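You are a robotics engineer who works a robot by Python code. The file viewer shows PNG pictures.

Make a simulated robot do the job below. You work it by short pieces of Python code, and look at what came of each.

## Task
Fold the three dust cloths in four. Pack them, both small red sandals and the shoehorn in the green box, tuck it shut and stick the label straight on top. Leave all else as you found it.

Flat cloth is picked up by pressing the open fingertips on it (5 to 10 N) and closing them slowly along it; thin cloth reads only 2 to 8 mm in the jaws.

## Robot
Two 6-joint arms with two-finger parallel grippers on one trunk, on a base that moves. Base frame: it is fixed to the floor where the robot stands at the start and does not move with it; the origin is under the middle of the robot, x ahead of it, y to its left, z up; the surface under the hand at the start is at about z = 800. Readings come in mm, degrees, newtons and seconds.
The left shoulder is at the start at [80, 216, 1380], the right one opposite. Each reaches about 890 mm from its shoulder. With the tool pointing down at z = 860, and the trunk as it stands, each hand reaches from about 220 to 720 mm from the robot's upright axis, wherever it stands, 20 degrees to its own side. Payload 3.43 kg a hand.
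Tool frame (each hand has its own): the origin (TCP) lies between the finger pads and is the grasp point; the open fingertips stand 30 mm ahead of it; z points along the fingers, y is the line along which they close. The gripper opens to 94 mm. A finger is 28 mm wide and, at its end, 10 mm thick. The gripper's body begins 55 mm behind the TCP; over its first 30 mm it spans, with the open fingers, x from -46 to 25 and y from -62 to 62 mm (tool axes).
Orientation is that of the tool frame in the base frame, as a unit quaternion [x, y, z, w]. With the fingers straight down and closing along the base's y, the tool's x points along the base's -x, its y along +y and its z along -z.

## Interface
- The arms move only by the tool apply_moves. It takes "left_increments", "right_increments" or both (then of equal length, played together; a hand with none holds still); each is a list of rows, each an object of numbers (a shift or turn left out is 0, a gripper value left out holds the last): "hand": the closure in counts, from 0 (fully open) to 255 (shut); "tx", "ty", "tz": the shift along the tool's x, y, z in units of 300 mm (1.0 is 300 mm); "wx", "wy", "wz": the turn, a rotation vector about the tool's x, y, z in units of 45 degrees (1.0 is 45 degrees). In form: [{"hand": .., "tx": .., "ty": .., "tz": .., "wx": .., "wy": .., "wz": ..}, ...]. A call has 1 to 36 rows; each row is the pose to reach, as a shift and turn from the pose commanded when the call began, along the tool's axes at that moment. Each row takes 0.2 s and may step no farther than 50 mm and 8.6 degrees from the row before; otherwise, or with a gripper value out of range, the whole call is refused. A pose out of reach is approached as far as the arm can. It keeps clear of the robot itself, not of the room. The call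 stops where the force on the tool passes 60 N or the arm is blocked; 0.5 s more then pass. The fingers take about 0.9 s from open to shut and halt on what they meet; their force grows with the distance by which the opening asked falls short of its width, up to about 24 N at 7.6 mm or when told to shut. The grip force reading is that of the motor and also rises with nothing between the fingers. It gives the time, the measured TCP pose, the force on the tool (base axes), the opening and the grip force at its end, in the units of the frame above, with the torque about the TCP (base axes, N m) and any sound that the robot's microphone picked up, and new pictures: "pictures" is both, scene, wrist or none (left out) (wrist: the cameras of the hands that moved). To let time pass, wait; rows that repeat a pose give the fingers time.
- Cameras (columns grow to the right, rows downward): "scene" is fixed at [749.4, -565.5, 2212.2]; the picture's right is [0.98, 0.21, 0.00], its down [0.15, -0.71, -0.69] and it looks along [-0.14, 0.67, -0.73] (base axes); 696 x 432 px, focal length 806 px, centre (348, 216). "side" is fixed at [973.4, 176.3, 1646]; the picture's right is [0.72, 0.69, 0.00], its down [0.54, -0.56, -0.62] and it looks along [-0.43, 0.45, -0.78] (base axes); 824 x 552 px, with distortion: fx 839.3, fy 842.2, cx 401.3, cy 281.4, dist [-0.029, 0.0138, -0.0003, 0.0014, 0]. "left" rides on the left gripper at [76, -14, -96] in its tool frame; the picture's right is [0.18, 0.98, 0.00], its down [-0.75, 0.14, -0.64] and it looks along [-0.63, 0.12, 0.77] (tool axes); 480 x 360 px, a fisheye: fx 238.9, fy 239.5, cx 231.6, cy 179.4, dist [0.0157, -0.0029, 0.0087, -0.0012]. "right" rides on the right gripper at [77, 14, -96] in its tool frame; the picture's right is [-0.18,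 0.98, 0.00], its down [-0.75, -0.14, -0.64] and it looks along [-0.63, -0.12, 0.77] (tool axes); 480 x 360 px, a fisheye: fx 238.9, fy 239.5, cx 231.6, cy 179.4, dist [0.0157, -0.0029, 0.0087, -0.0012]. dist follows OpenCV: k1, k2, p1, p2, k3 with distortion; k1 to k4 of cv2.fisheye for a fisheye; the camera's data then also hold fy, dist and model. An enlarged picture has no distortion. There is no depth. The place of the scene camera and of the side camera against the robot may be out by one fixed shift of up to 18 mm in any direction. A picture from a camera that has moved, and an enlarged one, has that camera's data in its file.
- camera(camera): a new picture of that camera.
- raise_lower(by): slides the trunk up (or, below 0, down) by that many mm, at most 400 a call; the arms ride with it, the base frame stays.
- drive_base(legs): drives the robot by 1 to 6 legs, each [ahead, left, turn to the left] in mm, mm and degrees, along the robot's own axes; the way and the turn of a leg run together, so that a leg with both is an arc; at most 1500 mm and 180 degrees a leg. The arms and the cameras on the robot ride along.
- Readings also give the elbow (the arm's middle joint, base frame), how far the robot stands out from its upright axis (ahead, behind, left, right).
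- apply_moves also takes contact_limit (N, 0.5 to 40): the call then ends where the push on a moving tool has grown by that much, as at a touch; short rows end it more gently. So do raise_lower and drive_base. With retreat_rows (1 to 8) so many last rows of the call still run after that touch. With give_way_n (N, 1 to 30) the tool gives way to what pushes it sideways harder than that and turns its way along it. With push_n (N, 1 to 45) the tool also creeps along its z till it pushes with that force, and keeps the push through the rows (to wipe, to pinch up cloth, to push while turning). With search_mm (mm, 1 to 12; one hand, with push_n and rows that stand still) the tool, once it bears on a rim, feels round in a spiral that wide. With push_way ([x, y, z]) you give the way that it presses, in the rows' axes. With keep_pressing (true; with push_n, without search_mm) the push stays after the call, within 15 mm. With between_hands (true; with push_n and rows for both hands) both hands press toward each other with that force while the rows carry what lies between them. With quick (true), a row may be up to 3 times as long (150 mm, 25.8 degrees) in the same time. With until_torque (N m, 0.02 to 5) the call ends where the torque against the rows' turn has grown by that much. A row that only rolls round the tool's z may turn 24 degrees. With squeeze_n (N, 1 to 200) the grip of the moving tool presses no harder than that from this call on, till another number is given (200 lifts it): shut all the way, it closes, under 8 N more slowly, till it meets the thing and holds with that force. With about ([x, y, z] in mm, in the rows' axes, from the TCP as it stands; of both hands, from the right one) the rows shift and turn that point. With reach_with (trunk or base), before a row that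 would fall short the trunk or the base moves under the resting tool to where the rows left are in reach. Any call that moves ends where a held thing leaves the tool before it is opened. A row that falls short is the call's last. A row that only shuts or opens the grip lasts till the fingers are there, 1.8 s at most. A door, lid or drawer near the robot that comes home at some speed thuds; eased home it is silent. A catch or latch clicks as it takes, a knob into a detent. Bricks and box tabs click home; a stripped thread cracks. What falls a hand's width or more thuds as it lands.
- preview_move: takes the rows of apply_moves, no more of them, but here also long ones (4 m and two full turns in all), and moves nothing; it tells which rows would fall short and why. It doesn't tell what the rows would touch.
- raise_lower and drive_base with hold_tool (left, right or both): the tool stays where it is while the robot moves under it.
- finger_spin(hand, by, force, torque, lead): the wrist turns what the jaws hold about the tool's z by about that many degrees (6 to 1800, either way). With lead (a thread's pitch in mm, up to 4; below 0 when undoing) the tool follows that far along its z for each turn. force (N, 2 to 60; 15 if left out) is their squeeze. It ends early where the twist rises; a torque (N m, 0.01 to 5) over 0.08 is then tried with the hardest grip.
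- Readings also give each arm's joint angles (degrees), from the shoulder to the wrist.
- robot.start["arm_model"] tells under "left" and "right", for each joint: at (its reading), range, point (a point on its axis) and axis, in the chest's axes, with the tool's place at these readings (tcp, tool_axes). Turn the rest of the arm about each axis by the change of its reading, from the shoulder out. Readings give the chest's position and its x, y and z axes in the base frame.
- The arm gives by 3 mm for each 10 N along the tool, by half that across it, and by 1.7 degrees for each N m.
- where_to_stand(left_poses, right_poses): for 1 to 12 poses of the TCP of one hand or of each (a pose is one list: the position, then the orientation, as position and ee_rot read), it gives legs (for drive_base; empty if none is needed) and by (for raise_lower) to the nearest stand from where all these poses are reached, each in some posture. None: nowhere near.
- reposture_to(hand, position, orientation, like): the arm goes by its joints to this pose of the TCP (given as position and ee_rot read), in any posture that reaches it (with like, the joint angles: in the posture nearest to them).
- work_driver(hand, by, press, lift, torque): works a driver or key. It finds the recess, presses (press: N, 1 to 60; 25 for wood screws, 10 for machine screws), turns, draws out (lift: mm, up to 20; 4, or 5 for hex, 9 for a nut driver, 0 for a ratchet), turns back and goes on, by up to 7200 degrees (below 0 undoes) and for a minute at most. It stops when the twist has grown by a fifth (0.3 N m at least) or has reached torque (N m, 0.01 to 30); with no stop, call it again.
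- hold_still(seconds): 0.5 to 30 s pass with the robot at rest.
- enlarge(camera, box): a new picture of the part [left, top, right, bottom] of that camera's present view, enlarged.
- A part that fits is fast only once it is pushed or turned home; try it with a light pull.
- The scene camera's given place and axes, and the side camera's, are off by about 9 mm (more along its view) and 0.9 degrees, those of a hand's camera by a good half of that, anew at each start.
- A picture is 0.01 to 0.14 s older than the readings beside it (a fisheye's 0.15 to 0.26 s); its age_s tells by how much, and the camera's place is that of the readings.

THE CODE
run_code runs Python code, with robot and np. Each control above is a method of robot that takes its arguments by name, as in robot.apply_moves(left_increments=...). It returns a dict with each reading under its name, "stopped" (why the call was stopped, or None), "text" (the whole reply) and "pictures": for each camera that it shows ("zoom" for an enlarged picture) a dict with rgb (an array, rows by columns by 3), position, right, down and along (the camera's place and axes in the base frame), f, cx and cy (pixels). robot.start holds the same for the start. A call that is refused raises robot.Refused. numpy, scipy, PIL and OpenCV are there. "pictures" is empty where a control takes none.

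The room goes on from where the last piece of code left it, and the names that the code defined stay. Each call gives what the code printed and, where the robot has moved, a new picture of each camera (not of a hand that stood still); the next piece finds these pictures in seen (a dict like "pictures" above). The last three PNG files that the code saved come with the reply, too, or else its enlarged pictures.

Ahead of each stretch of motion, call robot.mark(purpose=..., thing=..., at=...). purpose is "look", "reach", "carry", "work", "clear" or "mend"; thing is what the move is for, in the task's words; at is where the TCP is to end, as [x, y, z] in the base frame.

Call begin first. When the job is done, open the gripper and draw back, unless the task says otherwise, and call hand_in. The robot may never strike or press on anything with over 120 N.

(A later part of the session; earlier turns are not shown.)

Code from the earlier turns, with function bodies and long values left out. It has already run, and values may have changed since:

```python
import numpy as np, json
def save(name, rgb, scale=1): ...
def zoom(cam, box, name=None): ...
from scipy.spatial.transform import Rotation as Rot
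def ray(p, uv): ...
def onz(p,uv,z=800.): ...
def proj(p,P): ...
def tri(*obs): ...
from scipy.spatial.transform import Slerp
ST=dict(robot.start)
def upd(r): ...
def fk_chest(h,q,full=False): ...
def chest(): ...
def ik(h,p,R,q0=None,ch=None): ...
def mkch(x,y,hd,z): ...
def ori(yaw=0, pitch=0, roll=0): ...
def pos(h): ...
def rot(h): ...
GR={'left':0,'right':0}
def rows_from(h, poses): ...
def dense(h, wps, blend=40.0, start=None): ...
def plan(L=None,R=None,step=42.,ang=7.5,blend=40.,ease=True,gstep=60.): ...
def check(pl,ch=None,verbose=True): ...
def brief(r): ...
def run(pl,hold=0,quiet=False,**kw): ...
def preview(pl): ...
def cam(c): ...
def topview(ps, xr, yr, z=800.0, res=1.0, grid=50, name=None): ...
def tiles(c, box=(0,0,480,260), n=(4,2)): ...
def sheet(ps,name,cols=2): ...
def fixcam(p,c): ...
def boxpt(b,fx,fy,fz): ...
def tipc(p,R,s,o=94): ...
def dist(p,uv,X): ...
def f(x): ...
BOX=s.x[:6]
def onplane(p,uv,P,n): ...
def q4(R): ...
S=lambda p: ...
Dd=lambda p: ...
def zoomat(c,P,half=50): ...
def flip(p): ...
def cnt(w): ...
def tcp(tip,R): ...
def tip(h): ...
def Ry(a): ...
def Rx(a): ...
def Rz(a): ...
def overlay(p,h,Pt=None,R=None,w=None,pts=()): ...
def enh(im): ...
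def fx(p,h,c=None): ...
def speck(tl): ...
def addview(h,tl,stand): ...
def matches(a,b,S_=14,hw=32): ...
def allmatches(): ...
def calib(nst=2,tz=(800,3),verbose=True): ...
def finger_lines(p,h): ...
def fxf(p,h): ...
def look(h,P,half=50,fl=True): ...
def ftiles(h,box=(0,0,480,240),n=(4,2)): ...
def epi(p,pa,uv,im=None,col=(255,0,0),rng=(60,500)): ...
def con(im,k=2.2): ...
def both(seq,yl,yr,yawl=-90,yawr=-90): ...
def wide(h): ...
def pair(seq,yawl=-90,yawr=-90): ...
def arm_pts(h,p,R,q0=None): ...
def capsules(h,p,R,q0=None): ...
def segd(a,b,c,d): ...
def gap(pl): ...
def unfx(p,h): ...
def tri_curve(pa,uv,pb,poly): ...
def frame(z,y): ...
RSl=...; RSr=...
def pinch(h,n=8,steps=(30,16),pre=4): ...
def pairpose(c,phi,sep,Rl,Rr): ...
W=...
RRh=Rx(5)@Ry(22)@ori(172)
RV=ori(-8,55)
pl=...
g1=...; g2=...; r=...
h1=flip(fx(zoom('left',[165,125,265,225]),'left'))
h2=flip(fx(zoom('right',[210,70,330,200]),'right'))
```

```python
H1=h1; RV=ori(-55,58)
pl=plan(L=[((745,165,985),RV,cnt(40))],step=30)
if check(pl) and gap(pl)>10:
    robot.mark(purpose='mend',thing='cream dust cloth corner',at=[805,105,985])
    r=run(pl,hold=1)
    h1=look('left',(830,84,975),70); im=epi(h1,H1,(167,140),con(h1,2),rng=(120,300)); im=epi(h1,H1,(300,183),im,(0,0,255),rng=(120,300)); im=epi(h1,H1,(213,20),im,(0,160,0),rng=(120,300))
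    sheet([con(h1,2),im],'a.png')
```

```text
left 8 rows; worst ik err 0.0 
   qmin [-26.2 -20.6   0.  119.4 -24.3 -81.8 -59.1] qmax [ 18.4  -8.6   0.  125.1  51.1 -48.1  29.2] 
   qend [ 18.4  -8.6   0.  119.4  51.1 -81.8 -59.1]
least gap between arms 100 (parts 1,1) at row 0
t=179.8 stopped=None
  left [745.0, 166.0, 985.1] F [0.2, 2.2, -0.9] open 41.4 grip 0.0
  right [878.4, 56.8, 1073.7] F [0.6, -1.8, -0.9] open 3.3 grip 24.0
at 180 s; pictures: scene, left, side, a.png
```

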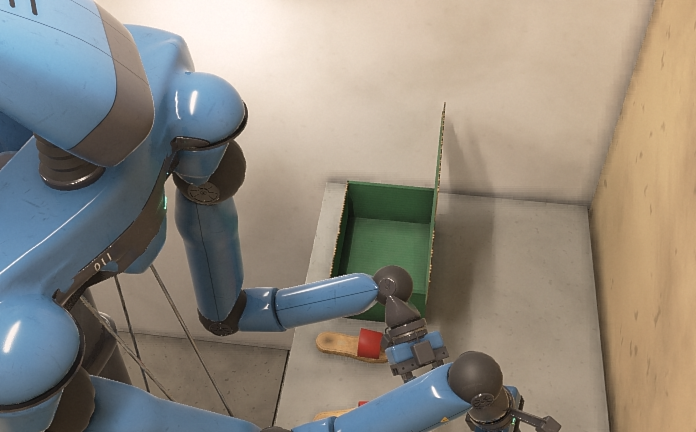

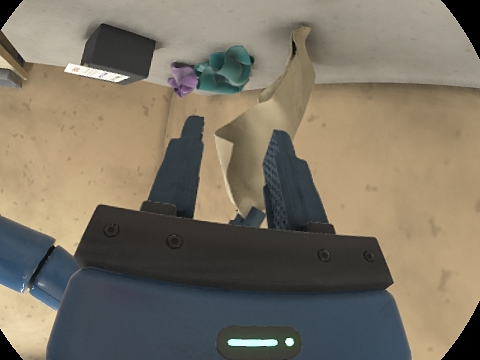

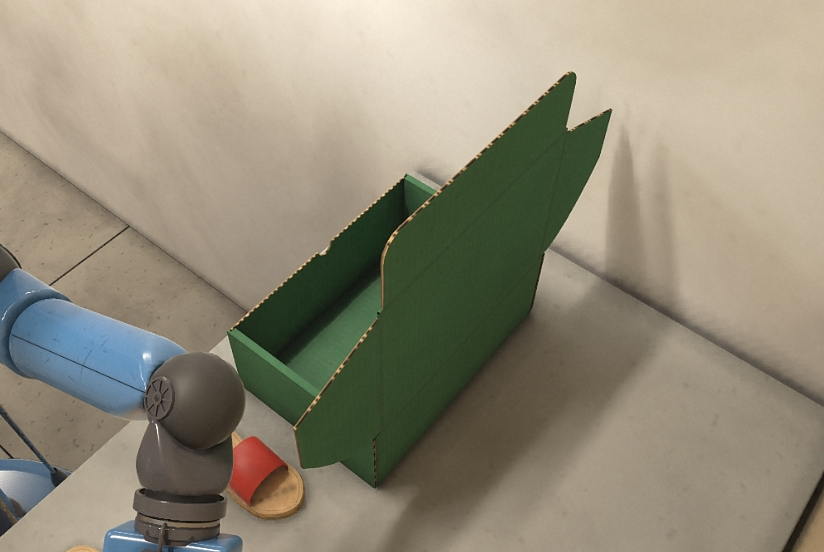

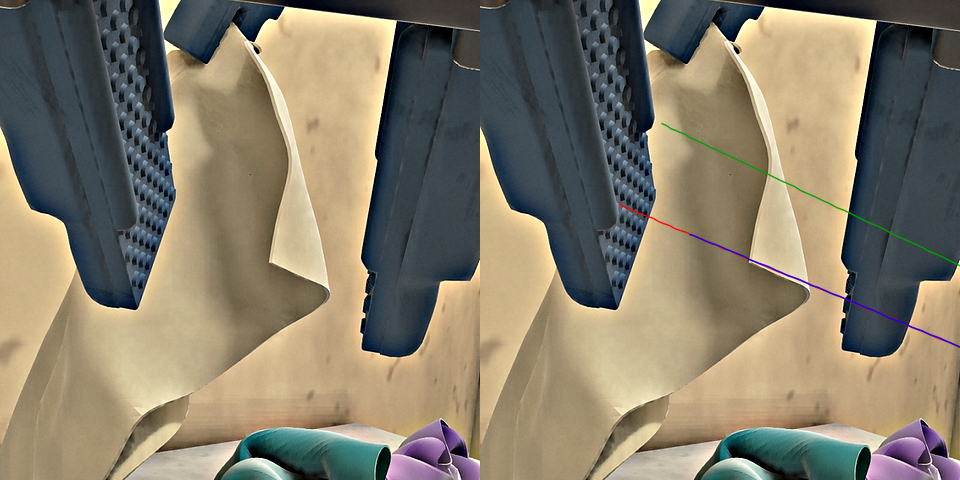

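```python
A,e=tri((h1,(270,262)),(H1,(167,140))); lo,e2_=tri((h1,(314,281)),(H1,(300,183))); up,e3_=tri((h1,(289,173)),(H1,(213,20))); print(A,e,lo,e2_,up,e3_)
dl=(lo-A)/np.linalg.norm(lo-A); du=(up-A)/np.linalg.norm(up-A); n=np.cross(du,dl); print(dl,du,n)
zt=np.array([.3,-.85,-.42]); RG=frame(zt,.5*n/np.linalg.norm(n)+.5*ori(-70,62)[:,1]); print(RG)
tG=A+18*RG[:,2]-5*RG[:,0]
pl=plan(L=[(tcp(tG,RG)-40*RG[:,2],RG,cnt(34)),(tcp(tG,RG),RG)],step=22,blend=15); ok=check(pl); g=gap(pl)
print('left wrist/elbow',[arm_pts('left',p,R)[1:] for p,R,_ in pl['left'][::3]])
```

```text
[813.3  83.6 969.6] [0.4 0.4] [817.5  54.4 965.6] [0.6 0.6] [816.7  77.8 997.8] [0.2 0.2]
[ 0.1 -1.  -0.1] [ 0.1 -0.2  1. ] [ 1.   0.2 -0.1]
[[-0.1  0.9  0.3]
 [ 0.4  0.3 -0.9]
 [-0.9 -0.  -0.4]]
left 6 rows; worst ik err 0.0 
   qmin [  9.9  -6.5   0.   98.4  52.9 -85.6 -69.1] qmax [ 18.1   6.    0.  117.1  62.1 -80.7 -60.1] 
   qend [  9.9   6.    0.   98.4  61.1 -80.7 -69.1]
least gap between arms 72 (parts 7,7) at row 5
left wrist/elbow [(array([ 353.3,  254.6, 1015. ]), array([ 658.9,  308. , 1092.3])), (array([ 425.7,  262.3, 1021.5]), array([ 738.6,  294.3, 1078.8]))]
at 180 s; pictures: none, as the robot has not moved
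```

```python
BX=BOX.copy(); BX[0]+=4; BX[1]-=3
def lidpts():
    pts=[]; o=boxpt(BX,1,0,1); ey=Rz(BX[2])@np.array([0,1.,0]); ez=np.array([0,0,1.])
    poly=[(12,0),(-30,12),(-70,45),(-97,85),(-97,156),(10,192),(20,262),(40,277),(266,277),(286,262),(296,192),(403,156),(403,85),(294,0)]
    for a,b in zip(poly,poly[1:]+poly[:1]):
        for t in np.linspace(0,1,12): pts.append(o+ey*(a[0]+(b[0]-a[0])*t)+ez*(a[1]+(b[1]-a[1])*t))
    for u in range(-80,390,25):
        for v in range(90,160,25): pts.append(o+ey*u+ez*v)
    for u in range(0,306,25):
        for v in range(-110,270,25): pts.append(o+ey*u+ez*v)
    return np.array(pts)
LID=lidpts()
def clear(pl,h='left',P=None):
    P=LID if P is None else P; best=(1e9,)
    for i,(p,R,g) in enumerate(pl[h]):
        for k,(a,b,r_) in enumerate(capsules(h,p,R)):
            t=np.clip((P-a)@(b-a)/((b-a)@(b-a)),0,1); d=np.linalg.norm(P-a-t[:,None]*(b-a),axis=1).min()-r_
            best=min(best,(d,k,i))
    print('%s arm to obstacle: %.0f (part %d, row %d)'%((h,)+best)); return best[0]
RG=ori(-56,62); tG=A+18*RG[:,2]-5*RG[:,0]+3*RG[:,1]*-1
pl=plan(L=[(tcp(tG,RG)-48*RG[:,2],RG,cnt(36)),(tcp(tG,RG),RG)],step=22,blend=15)
if check(pl) and gap(pl)>10 and clear(pl)>12:
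    r=run(pl,hold=1)
    h1=look('left',A,65); save('a.png',overlay(dict(h1,rgb=con(h1,1.6)),'left',pts=[A]),1.3)
```

```text
left 6 rows; worst ik err 0.0 
   qmin [  5.5  -7.7   0.  107.8  49.5 -80.8 -58. ] qmax [ 17.2  -0.5   0.  118.7  51.5 -68.7 -55.3] 
   qend [  5.5  -0.5   0.  107.8  49.5 -68.7 -55.3]
least gap between arms 72 (parts 7,7) at row 5
left arm to obstacle: 27 (part 1, row 0)
t=181.6 stopped=None
  left [806.3, 87.7, 979.2] F [-0.4, 2.4, -0.3] open 35.4 grip 0.0
  right [878.5, 56.7, 1073.0] F [1.7, -2.1, 0.3] open 3.3 grip 23.7
at 182 s; pictures: scene, left, side, a.png
```

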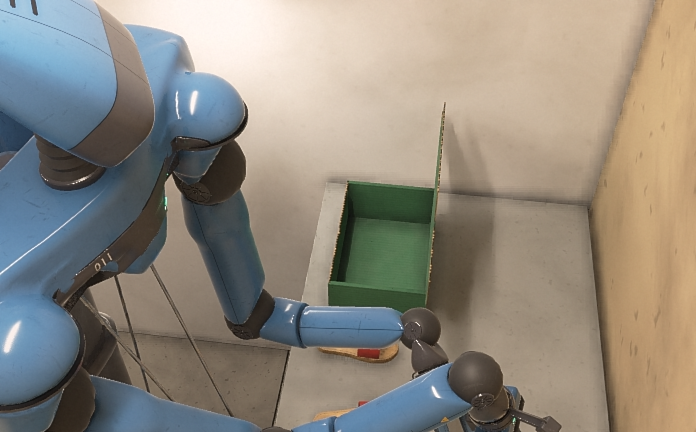

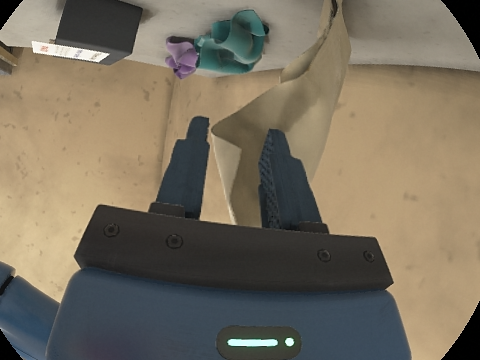

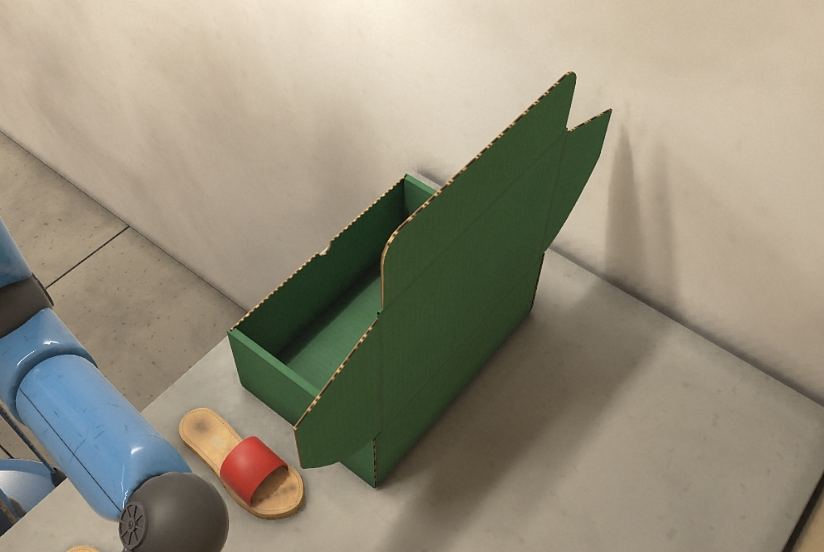

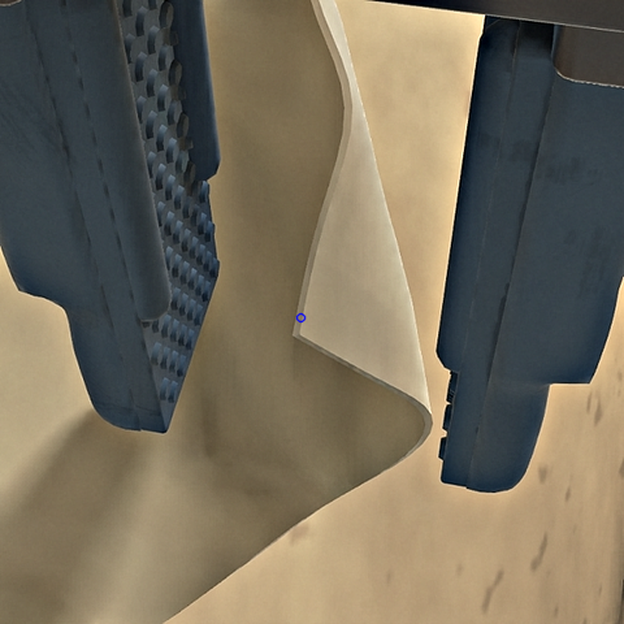

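```python
r=upd(robot.apply_moves(left_increments=[{'hand':255}])); GR['left']=255; brief(r)
if ST['left_opening']>1:
    RHl=Ry(42)@ori(-40)
    pl=plan(L=[(pos('left')+[0,5,3],None),((825,140,1030),Ry(50)@ori(-50)),((880,130,1170),Ry(44)@ori(-45)),(tcp((915,60,1185),RHl),RHl)],
            R=[(pos('right')+[0,-4,4],Rx(5)@Ry(22)@ori(165),cnt(30)),((855,-70,1075),Ry(28)@ori(115),cnt(50)),((800,-85,1030),Ry(45)@ori(55),cnt(70)),((770,-25,985),ori(15,66),cnt(70))],blend=40,step=34,ang=8.2)
    if check(pl) and gap(pl)>10 and clear(pl)>12:
        robot.mark(purpose='mend',thing='cream dust cloth',at=[895,60,1207])
        r=run(pl,hold=2); r=upd(robot.hold_still(seconds=2.5))
        g1=flip(fx(zoom('left',[20,0,320,4]),'left')); g2=look('right',(900,50,950),110); sheet([con(g1,1.6),con(g2,2)],'a.png')
```

```text
t=182.3 stopped=None
  left [806.4, 87.8, 979.1] F [0.2, 1.2, 0.8] open 1.8 grip 23.7
  right [878.4, 56.7, 1073.1] F [1.7, -2.0, 0.3] open 3.3 grip 24.1
left 23 rows; worst ik err 0.0 
   qmin [ -17.8   -1.1    0.   108.   -18.  -108.1  -55. ] qmax [  6.7  36.5   0.  123.2  49.2 -69.2 -25.8] 
   qend [ -17.8   36.5    0.   111.4  -18.  -108.1  -25.8]
right 23 rows; worst ik err 0.0 
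   qmin [ -30.7   -6.8    0.    83.1  -10.5 -102.4 -147.6] qmax [-20.   39.6   0.  117.1  -2.5 -40.4   5.2] 
   qend [-26.7  -6.8   0.  113.1  -5.  -40.4   5.2]
least gap between arms 72 (parts 7,7) at row 1
left arm to obstacle: 52 (part 1, row 1)
t=187.5 stopped=None
  left [893.8, 61.9, 1208.0] F [1.0, 0.6, 0.5] open 1.8 grip 23.3
  right [768.9, -24.2, 985.6] F [0.1, -0.1, 0.5] open 70.8 grip 0.0
at 190 s; pictures: scene, right, left, side, a.png
```

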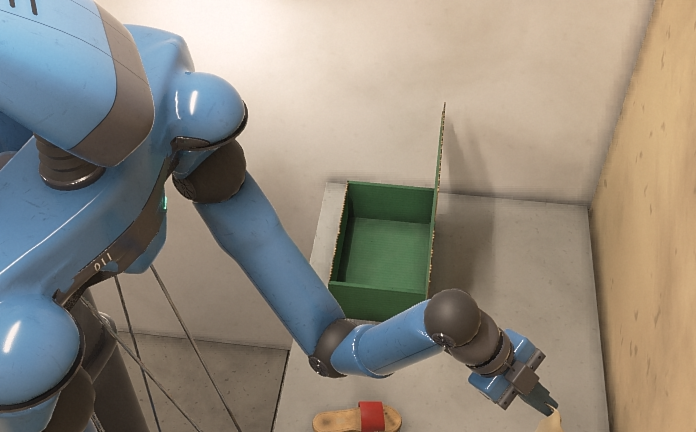

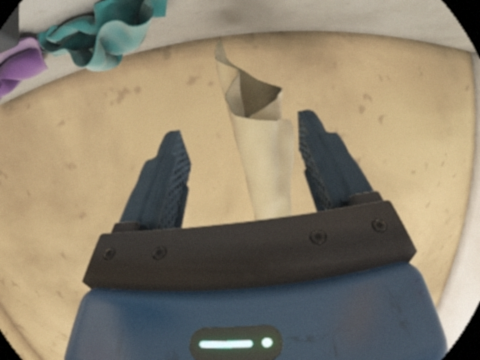

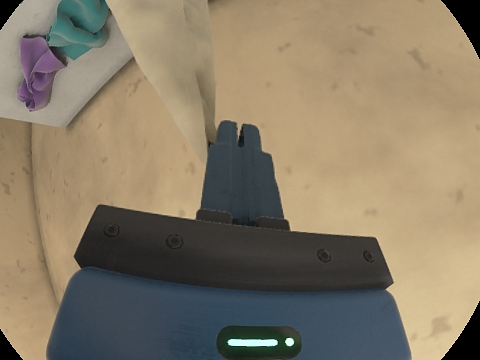

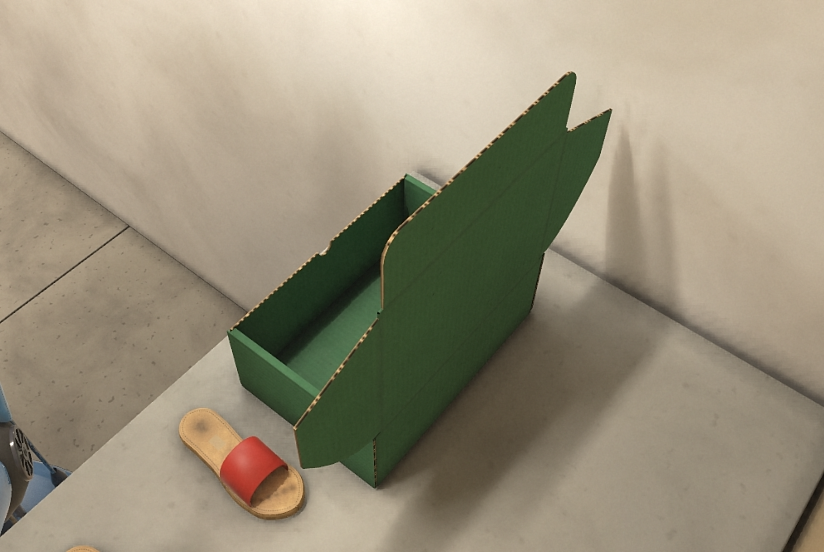

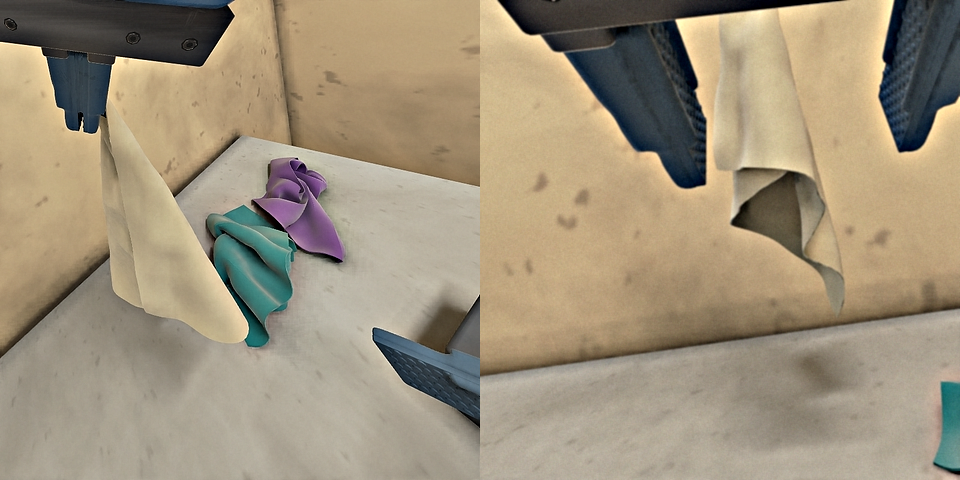

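```python
R1=Ry(40)@ori(35); R2=Ry(38)@ori(110)
pl=plan(L=[(tcp((918,62,1185),R1),R1),(tcp((920,65,1185),R2),R2)],ang=8.4,blend=0)
if check(pl) and gap(pl)>10:
    r=run(pl,hold=2); r=upd(robot.hold_still(seconds=2.5))
    g1=look('left',(905,30,960),75); g2=look('right',(905,40,950),80); sheet([con(g1,1.8),con(g2,2)],'a.png')
```

```text
left 19 rows; worst ik err 0.0 
   qmin [ -17.6   36.4    0.   108.4  -17.7 -111.4  -21.8] qmax [ -16.3   39.2    0.   111.9  -15.9 -108.3  123.8] 
   qend [ -16.3   39.2    0.   108.4  -15.9 -111.4  123.8]
least gap between arms 107 (parts 0,3) at row 13
t=195.4 stopped=None
  left [901.9, 64.4, 1208.5] F [1.2, 1.5, -0.5] open 1.8 grip 24.3
  right [768.9, -24.3, 985.5] F [0.3, -0.1, 0.5] open 70.8 grip 0.0
at 198 s; pictures: scene, left, side, a.png
```

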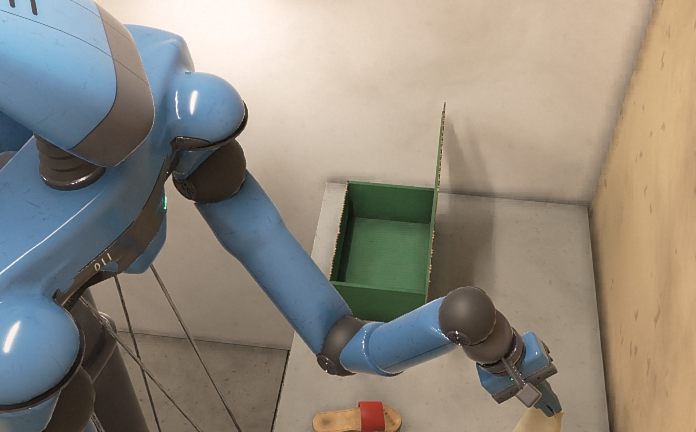

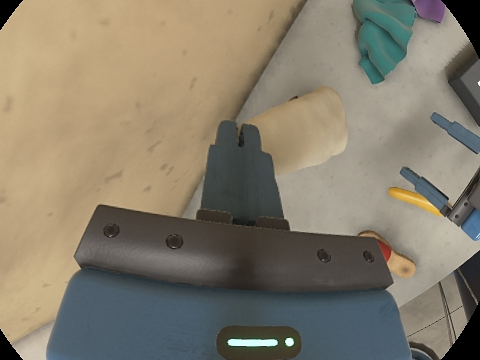

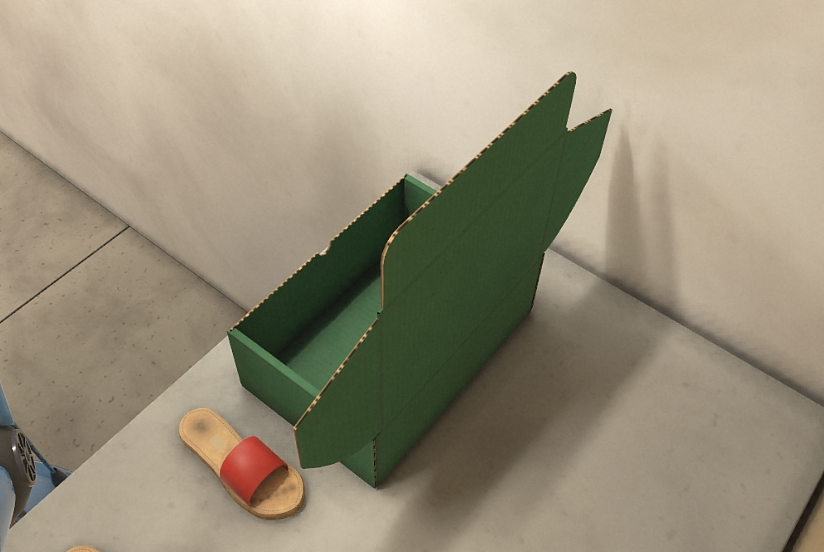

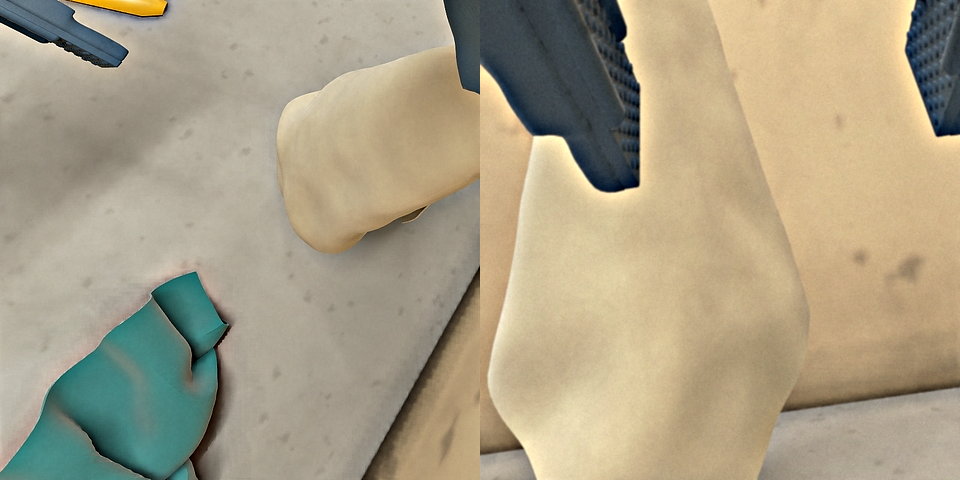

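```python
R1=Ry(39)@ori(55)
pl=plan(L=[(tcp((920,65,1185),R1),R1)],ang=7,blend=0)
r=run(pl,hold=2); r=upd(robot.hold_still(seconds=2.5))
g1=look('left',(915,30,960),70); g2=look('right',(915,30,950),75); sheet([con(g1,1.8),con(g2,2.2)],'a.png')
```

```text
t=200.9 stopped=None
  left [901.1, 64.5, 1208.2] F [0.7, 1.4, 1.6] open 1.8 grip 23.5
  right [768.9, -24.2, 985.6] F [0.2, -0.1, 0.5] open 70.8 grip 0.1
at 203 s; pictures: scene, left, side, a.png
```

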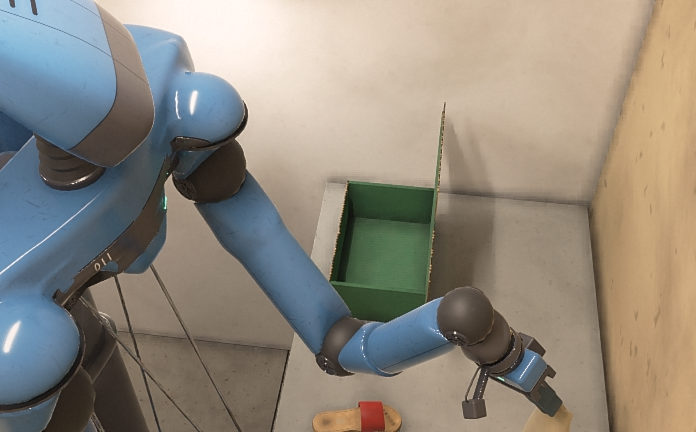

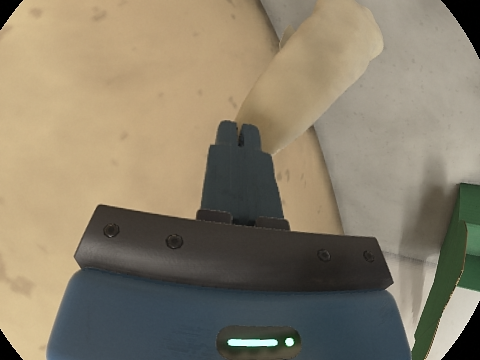

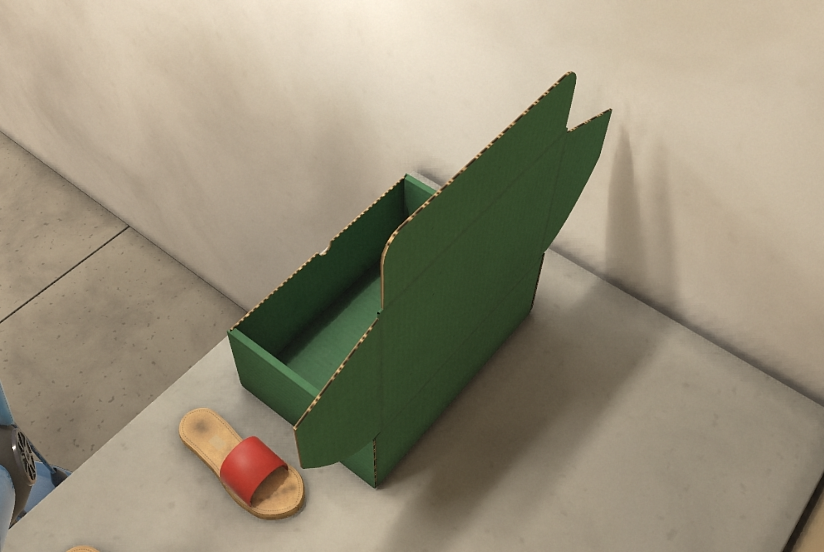

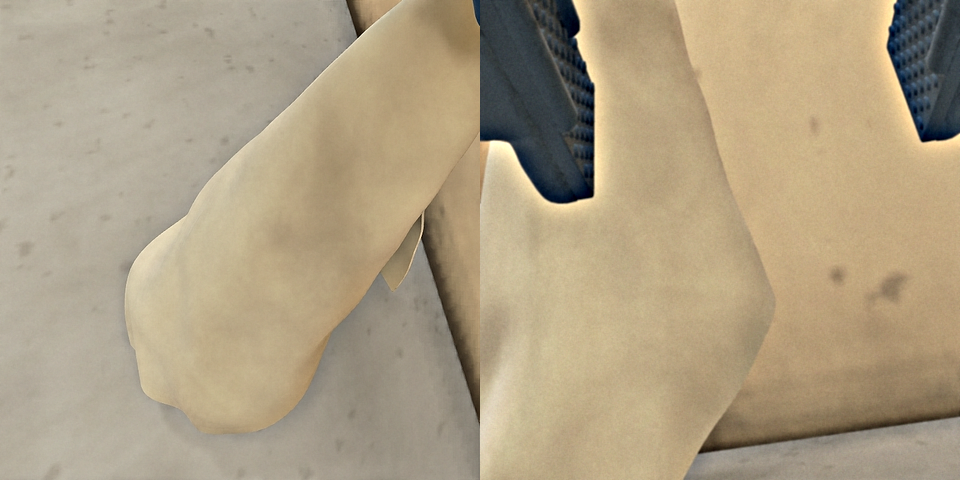

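```python
print([onz(g1,(397,289),z) for z in (930,960,990)])
R0=Ry(39)@ori(55); R1=Rz(-42)@R0; R2=Rz(-84)@R0
pl=plan(L=[(tcp((912,70,1183),R1),R1),(tcp((900,72,1180),R2),R2)],ang=7,blend=0)
if check(pl) and gap(pl)>10 and clear(pl)>12:
    r=run(pl,hold=2); r=upd(robot.hold_still(seconds=2.5))
    g1=flip(fx(zoom('left',[140,0,420,60]),'left')); g2=look('right',(895,30,950),75); sheet([con(g1,1.8),con(g2,2.2)],'a.png')
```

```text
[array([1000.8,   46.2,  930. ]), array([984.1,  41.4, 960. ]), array([967.4,  36.6, 990. ])]
left 14 rows; worst ik err 24.2 
   qmin [ -15.6   37.2    0.    90.5  -13.7 -115.     3.3] qmax [   4.2   44.7    0.   112.    45.7 -110.2   66.7] 
   qend [   4.2   44.7    0.    90.5   45.7 -115.     3.3]
at 203 s; pictures: none, as the robot has not moved
```

```python
R1=Ry(4)@Rz(-42)@R0; R2=Ry(12)@Rz(-86)@R0
pl=plan(L=[(tcp((912,70,1180),R1),R1),(tcp((900,72,1175),R2),R2)],ang=7,blend=0)
if check(pl) and gap(pl)>10 and clear(pl)>12:
    r=run(pl,hold=2); r=upd(robot.hold_still(seconds=2.5))
    g1=flip(fx(zoom('left',[140,0,420,60]),'left')); g2=look('right',(895,30,950),75); sheet([con(g1,1.8),con(g2,2.2)],'a.png')
```

```text
left 14 rows; worst ik err 0.0 
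   qmin [ -15.6   35.3    0.    99.6  -13.9 -114.9   -3.8] qmax [   4.    40.9    0.   113.5   42.4 -108.    66.5] 
   qend [   4.    40.9    0.    99.6   42.4 -114.9   -3.8]
least gap between arms 111 (parts 0,3) at row 0
left arm to obstacle: 98 (part 0, row 13)
t=206.8 stopped=None
  left [893.1, 91.4, 1198.2] F [1.4, 0.6, 1.6] open 1.8 grip 24.0
  right [768.7, -24.3, 985.6] F [0.2, 0.0, 0.7] open 70.8 grip 0.2
at 210 s; pictures: scene, left, side, a.png
```

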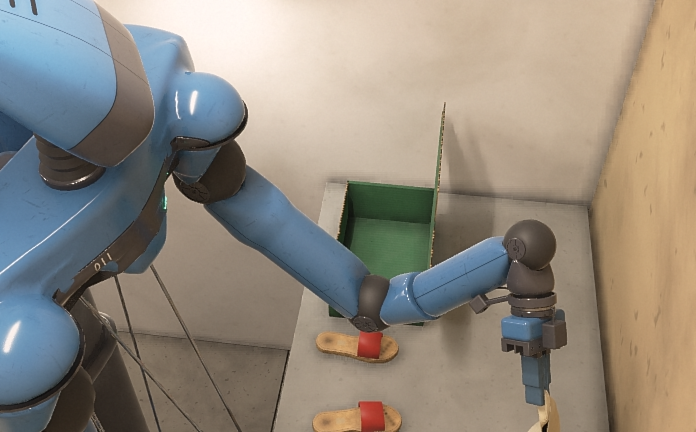

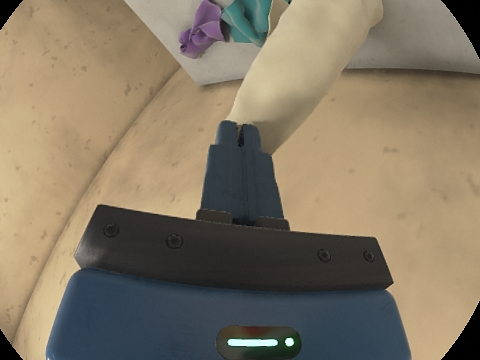

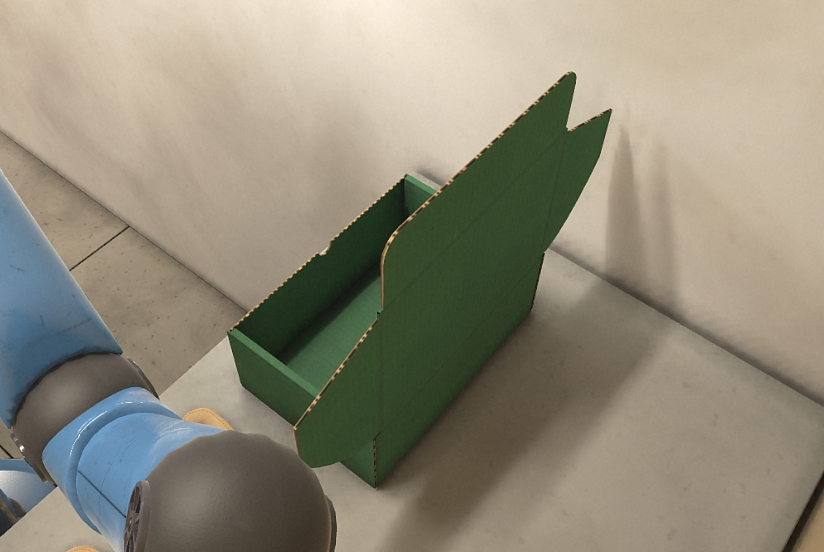

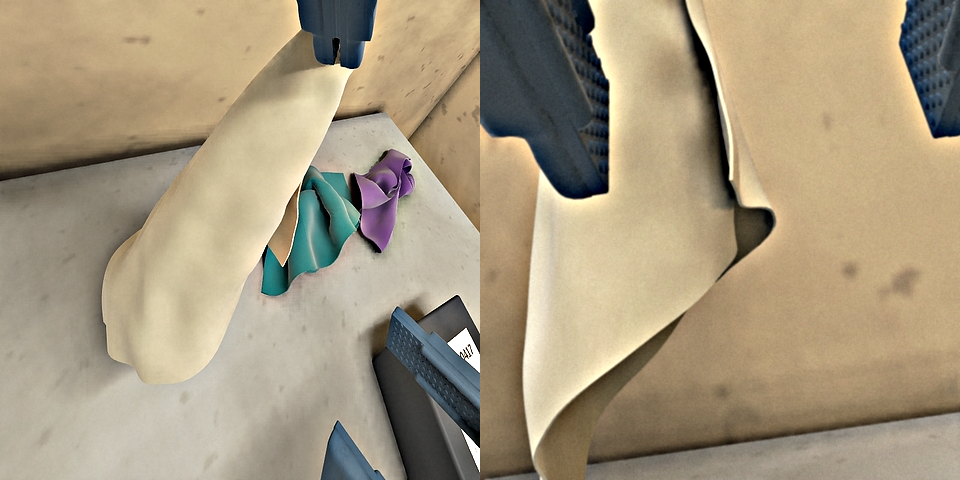

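```python
Cn,e=tri((g1,(283,267)),(g2,(252,180))); print(Cn,e)
h1=look('left',Cn,35); h2=look('right',Cn,35); sheet([overlay(dict(h1,rgb=con(h1,1.8)),'left',pts=[Cn]),overlay(dict(h2,rgb=con(h2,2)),'left',pts=[Cn])],'a.png')
print([tri_curve(g1,u,g2,[(252,180),(260,205),(290,209),(296,220)]) for u in [(275,256),(268,246)]],[tri_curve(g1,u,g2,[(252,180),(250,130),(240,70)]) for u in [(293,240),(298,205)]])
```

```text
[875.7  16.6 960.7] [0.4 0.4]
[(array([886.9,  17.9, 954.2]), np.float64(0.01946500739635036)), (array([896.8,  20.3, 951.5]), np.float64(0.2375226029260181))] [(array([883. ,  16.7, 985.4]), np.float64(0.04836986337813875)), (array([ 897.7,   19.2, 1006.4]), np.float64(2.388665559736468))]
at 210 s; pictures: a.png
```

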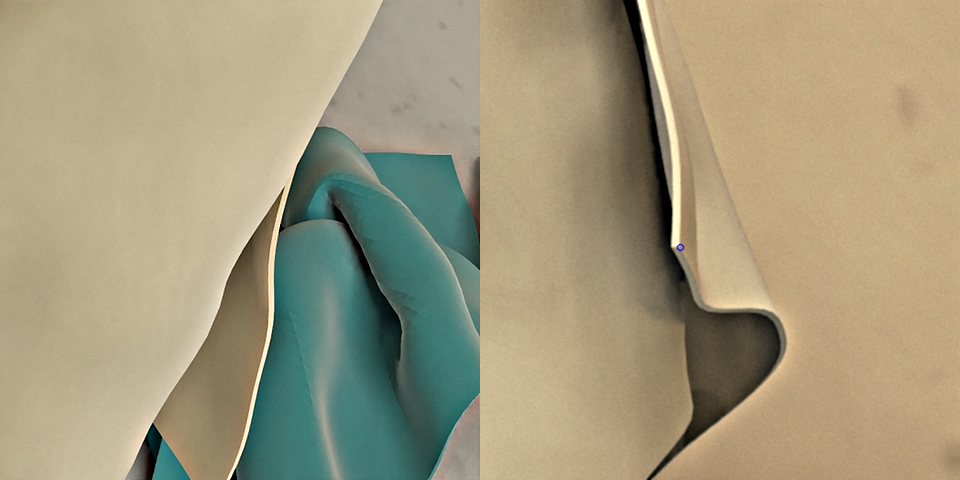

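```python
RG=ori(8,66); zt=RG[:,2]; yt=RG[:,1]; xt=RG[:,0]; w=44
base=Cn-6*xt
t0=base-12*zt+yt*(-20-w/2); t1=base-10*zt+yt*(14-w/2)
pl=plan(R=[(tcp(t0-30*zt,RG),RG,cnt(w)),(tcp(t0,RG),RG),(tcp(t1,RG),RG)],step=20,blend=8)
if check(pl) and gap(pl)>10:
    robot.mark(purpose='reach',thing='cream dust cloth corner',at=[float(v) for v in tcp(t1,RG)])
    r=run(pl,hold=4)
    h1=flip(fx(zoom('left',[200,0,320,4]),'left')); h2=look('right',Cn,60); sheet([overlay(dict(h1,rgb=con(h1,1.8)),'left',pts=[Cn]),overlay(dict(h2,rgb=con(h2,2)),'left',pts=[Cn])],'a.png')
```

```text
right 7 rows; worst ik err 0.0 
   qmin [-30.6  -5.5   0.   98.5 -20.4 -42.7   7.5] qmax [-26.1   5.9   0.  112.3  -7.2 -40.1  21.7] 
   qend [-30.6   5.9   0.   98.5 -20.4 -40.9  21.7]
least gap between arms 151 (parts 7,5) at row 6
t=212.1 stopped=None
  left [893.4, 91.8, 1197.9] F [0.0, 0.3, 0.2] open 1.8 grip 23.6
  right [843.5, 3.9, 982.7] F [-0.4, -0.2, 0.0] open 42.9 grip 0.1
at 212 s; pictures: scene, right, side, a.png
```

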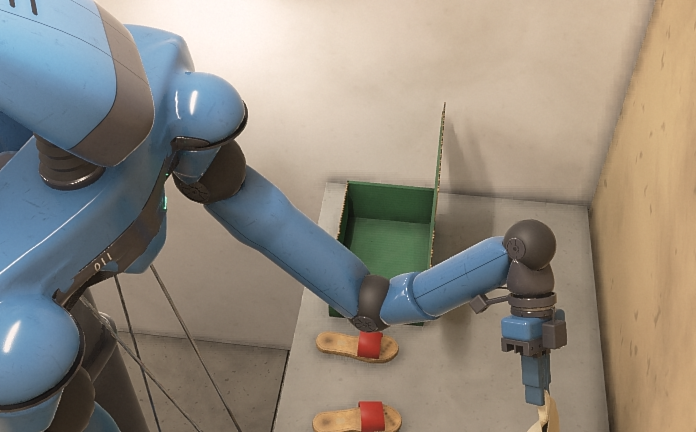

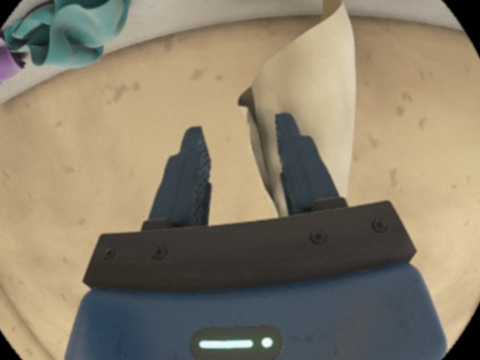

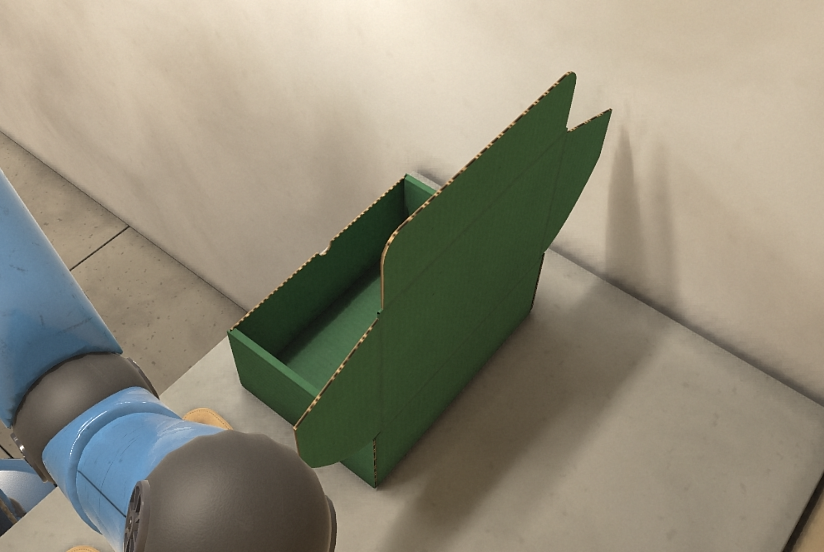

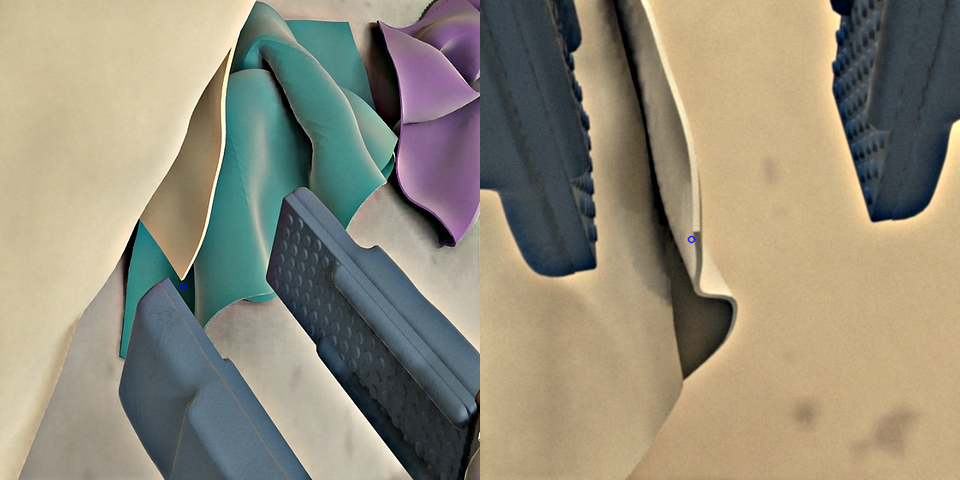

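```python
t2=base+18*zt+yt*(9-15)
r=run(plan(R=[(tcp(t2,RG),RG,cnt(30))],step=10),hold=2)
h1=flip(fx(zoom('left',[200,0,320,4]),'left')); h2=look('right',Cn,60); sheet([overlay(dict(h1,rgb=con(h1,1.8)),'left',pts=[Cn]),overlay(dict(h2,rgb=con(h2,2)),'left',pts=[Cn])],'a.png')
```

```text
t=213.5 stopped=None
  left [893.4, 91.7, 1197.8] F [0.0, 0.4, 0.1] open 1.8 grip 24.0
  right [868.1, 8.9, 970.6] F [-2.4, 0.6, 1.0] open 30.3 grip 0.1
at 214 s; pictures: scene, right, side, a.png
```

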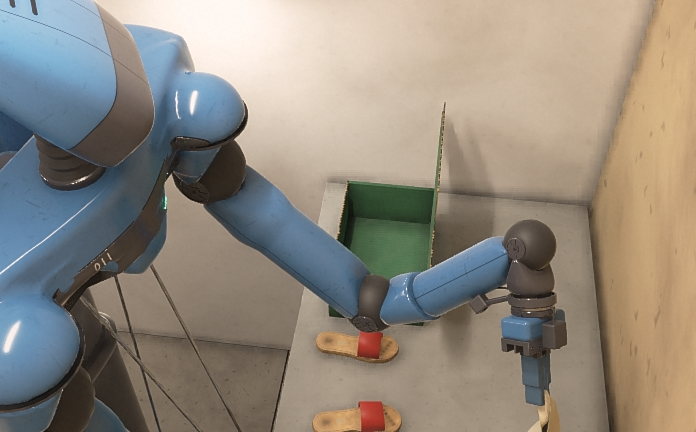

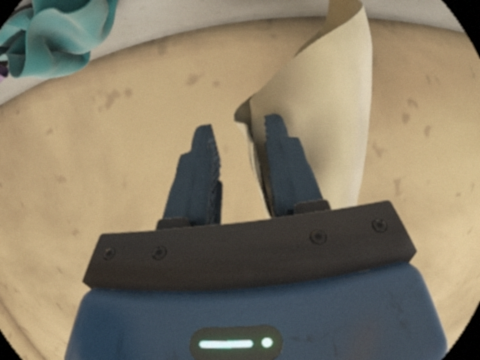

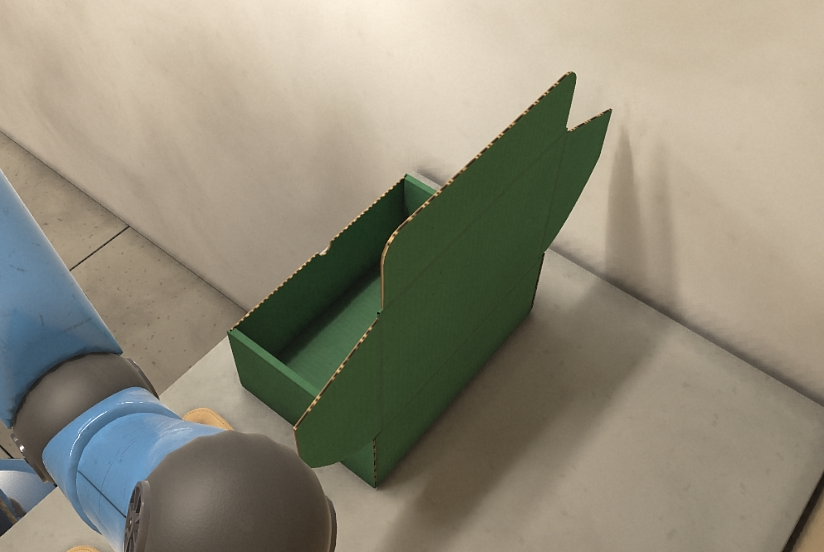

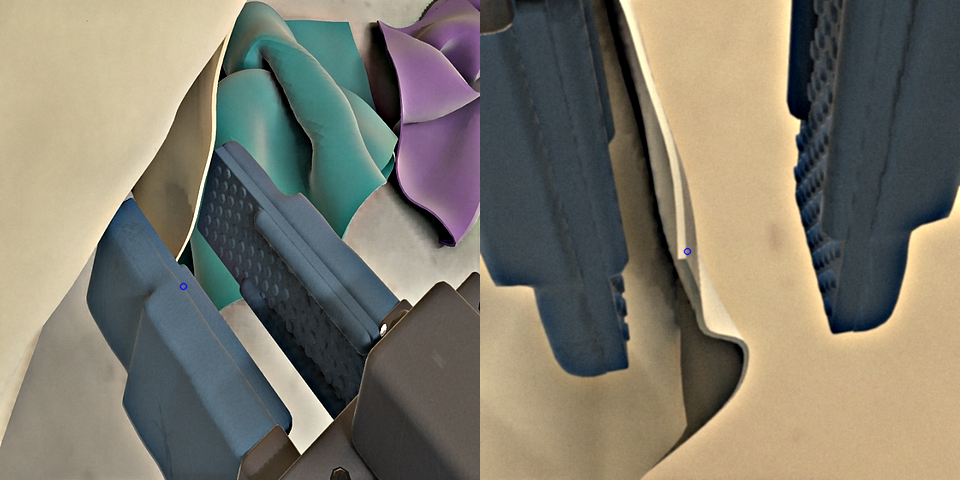

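```python
r=run({'right':[(pos('right')+3*zt+3*yt,RG,cnt(22))]},quiet=True)
r=upd(robot.apply_moves(right_increments=[{'hand':255}])); GR['right']=255; brief(r)
if ST['right_opening']>1:
    Rm=Slerp([0,1],Rot.from_matrix([rot('left'),RSl]))(.5).as_matrix()
    pl=plan(L=[(tcp((895,170,1150),Rm),Rm),(tcp((870,243,1115),RSl),RSl)],R=[(tcp((885,5,1020),Ry(50)@ori(45)),Ry(50)@ori(45)),(tcp((870,1,1115),RSr),RSr)],blend=80,step=30)
    print([round(np.linalg.norm((a[0]+30*a[1][:,2])-(b[0]+30*b[1][:,2]))) for a,b in zip(pl['left'],pl['right'])])
    if check(pl) and gap(pl)>10:
        robot.mark(purpose='work',thing='cream dust cloth',at=[853,243,1140])
        r=run(pl,hold=4)
        g1=look('left',(875,130,980),110); g2=look('right',(875,120,980),110); s3=zoom('scene',[440,300,580,432]); sheet([con(g1,1.5),con(g2,1.5),con(s3,1.5)],'a.png')
```

```text
t=216.2 stopped=None
  left [893.4, 91.7, 1197.8] F [0.1, 0.4, 0.0] open 1.8 grip 23.8
  right [870.7, 12.5, 969.5] F [-1.1, -0.3, 0.1] open 1.8 grip 24.2
[221, 213, 208, 205, 203, 203, 204, 206, 208, 212, 218, 226, 236, 242]
left 14 rows; worst ik err 38.0 
   qmin [   4.4   23.     0.   100.1   -1.1 -115.   -88.9] qmax [   6.3   40.5    0.   124.4   41.2 -112.4   -7.2] 
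   qend [   6.3   23.     0.   124.4   -1.1 -112.4  -88.9]
right 14 rows; worst ik err 0.0 
   qmin [ -31.5   10.6    0.    92.   -19.1 -104.3  -75.3] qmax [-29.6  33.5   0.  104.8 -12.2 -40.5  18. ] 
   qend [ -29.6   33.5    0.   104.2  -12.5 -104.3  -75.3]
at 216 s; pictures: scene, right, side
```

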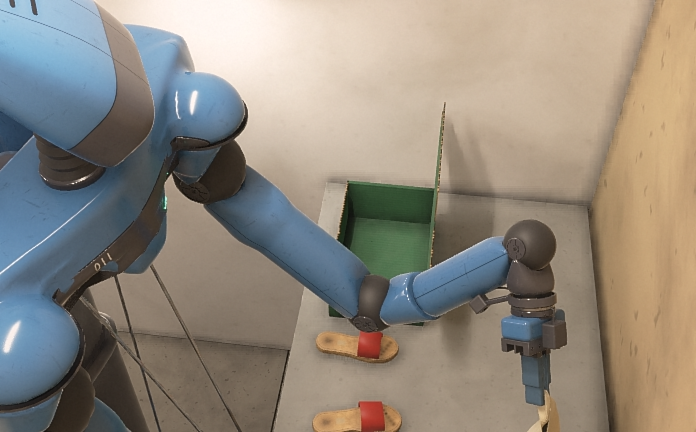

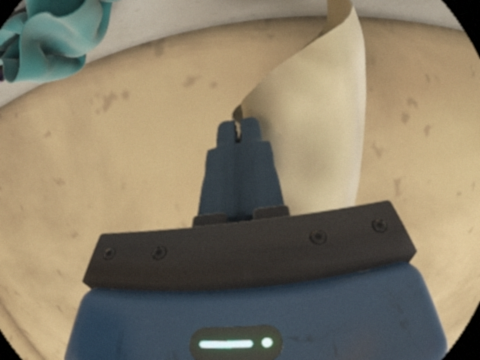

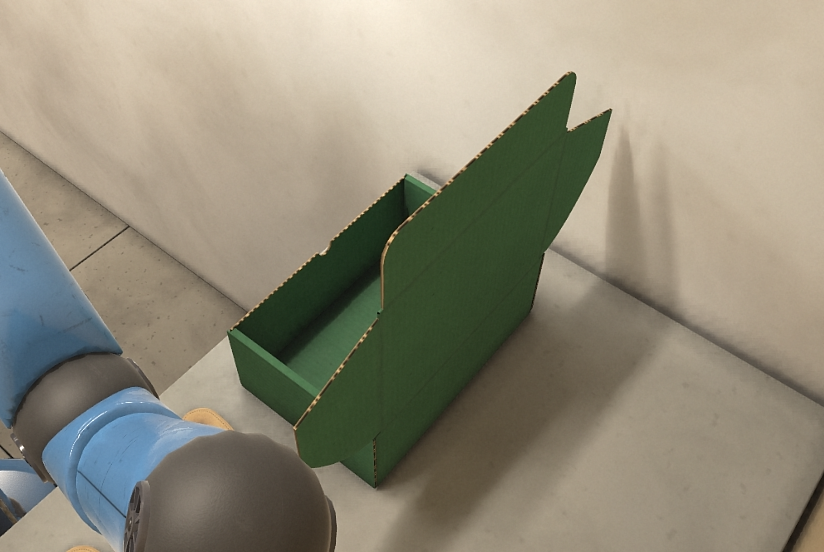

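```python
Rm2=Ry(14)@Rm
pl=plan(L=[(tcp((900,165,1140),Rm2),Rm2),(tcp((870,243,1115),RSl),RSl)],R=[(tcp((885,5,1020),Ry(50)@ori(45)),Ry(50)@ori(45)),(tcp((870,1,1115),RSr),RSr)],blend=80,step=30)
if check(pl) and gap(pl)>10:
    robot.mark(purpose='work',thing='cream dust cloth',at=[853,243,1140])
    r=run(pl,hold=4)
    g1=look('left',(875,130,980),110); g2=look('right',(875,120,980),110); s3=zoom('scene',[440,300,580,432]); sheet([con(g1,1.5),con(g2,1.5),con(s3,1.5)],'a.png')
```

```text
left 14 rows; worst ik err 6.9 
   qmin [   4.3   23.     0.   101.    -1.1 -115.   -88.9] qmax [   6.3   40.2    0.   124.4   40.5 -111.1   -7.4] 
   qend [   6.3   23.     0.   124.4   -1.1 -112.4  -88.9]
right 14 rows; worst ik err 0.0 
   qmin [ -31.6   10.6    0.    92.   -19.2 -104.3  -75.3] qmax [-29.6  33.5   0.  104.8 -12.2 -40.4  18.2] 
   qend [ -29.6   33.5    0.   104.2  -12.5 -104.3  -75.3]
at 216 s; pictures: none, as the robot has not moved
```

```python
Rm2=Ry(19)@Rm
pl=plan(L=[(tcp((905,165,1130),Rm2),Rm2),(tcp((870,243,1115),RSl),RSl)],R=[(tcp((885,5,1020),Ry(50)@ori(45)),Ry(50)@ori(45)),(tcp((870,1,1115),RSr),RSr)],blend=80,step=30)
if check(pl) and gap(pl)>10:
    robot.mark(purpose='work',thing='cream dust cloth',at=[853,243,1140])
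    r=run(pl,hold=4)
    g1=look('left',(875,130,980),110); g2=look('right',(875,120,980),110); s3=zoom('scene',[440,300,580,432]); sheet([con(g1,1.5),con(g2,1.5),con(s3,1.5)],'a.png')
```

```text
left 15 rows; worst ik err 1.5 
   qmin [   4.2   23.     0.   101.1   -1.1 -115.   -88.9] qmax [   6.3   40.1    0.   124.4   40.5 -105.1   -7.2] 
   qend [   6.3   23.     0.   124.4   -1.1 -112.4  -88.9]
right 15 rows; worst ik err 0.0 
   qmin [ -31.4   10.6    0.    91.9  -19.3 -104.3  -75.3] qmax [-29.6  33.5   0.  104.8 -12.2 -40.1  18.7] 
   qend [ -29.6   33.5    0.   104.2  -12.5 -104.3  -75.3]
least gap between arms 101 (parts 4,3) at row 7
t=220.2 stopped=None
  left [853.0, 242.9, 1140.2] F [-0.5, 0.3, -0.2] open 1.8 grip 23.9
  right [851.6, 1.7, 1139.8] F [-0.3, -0.7, 0.4] open 1.8 grip 24.5
at 221 s; pictures: scene, right, left, side, a.png
```

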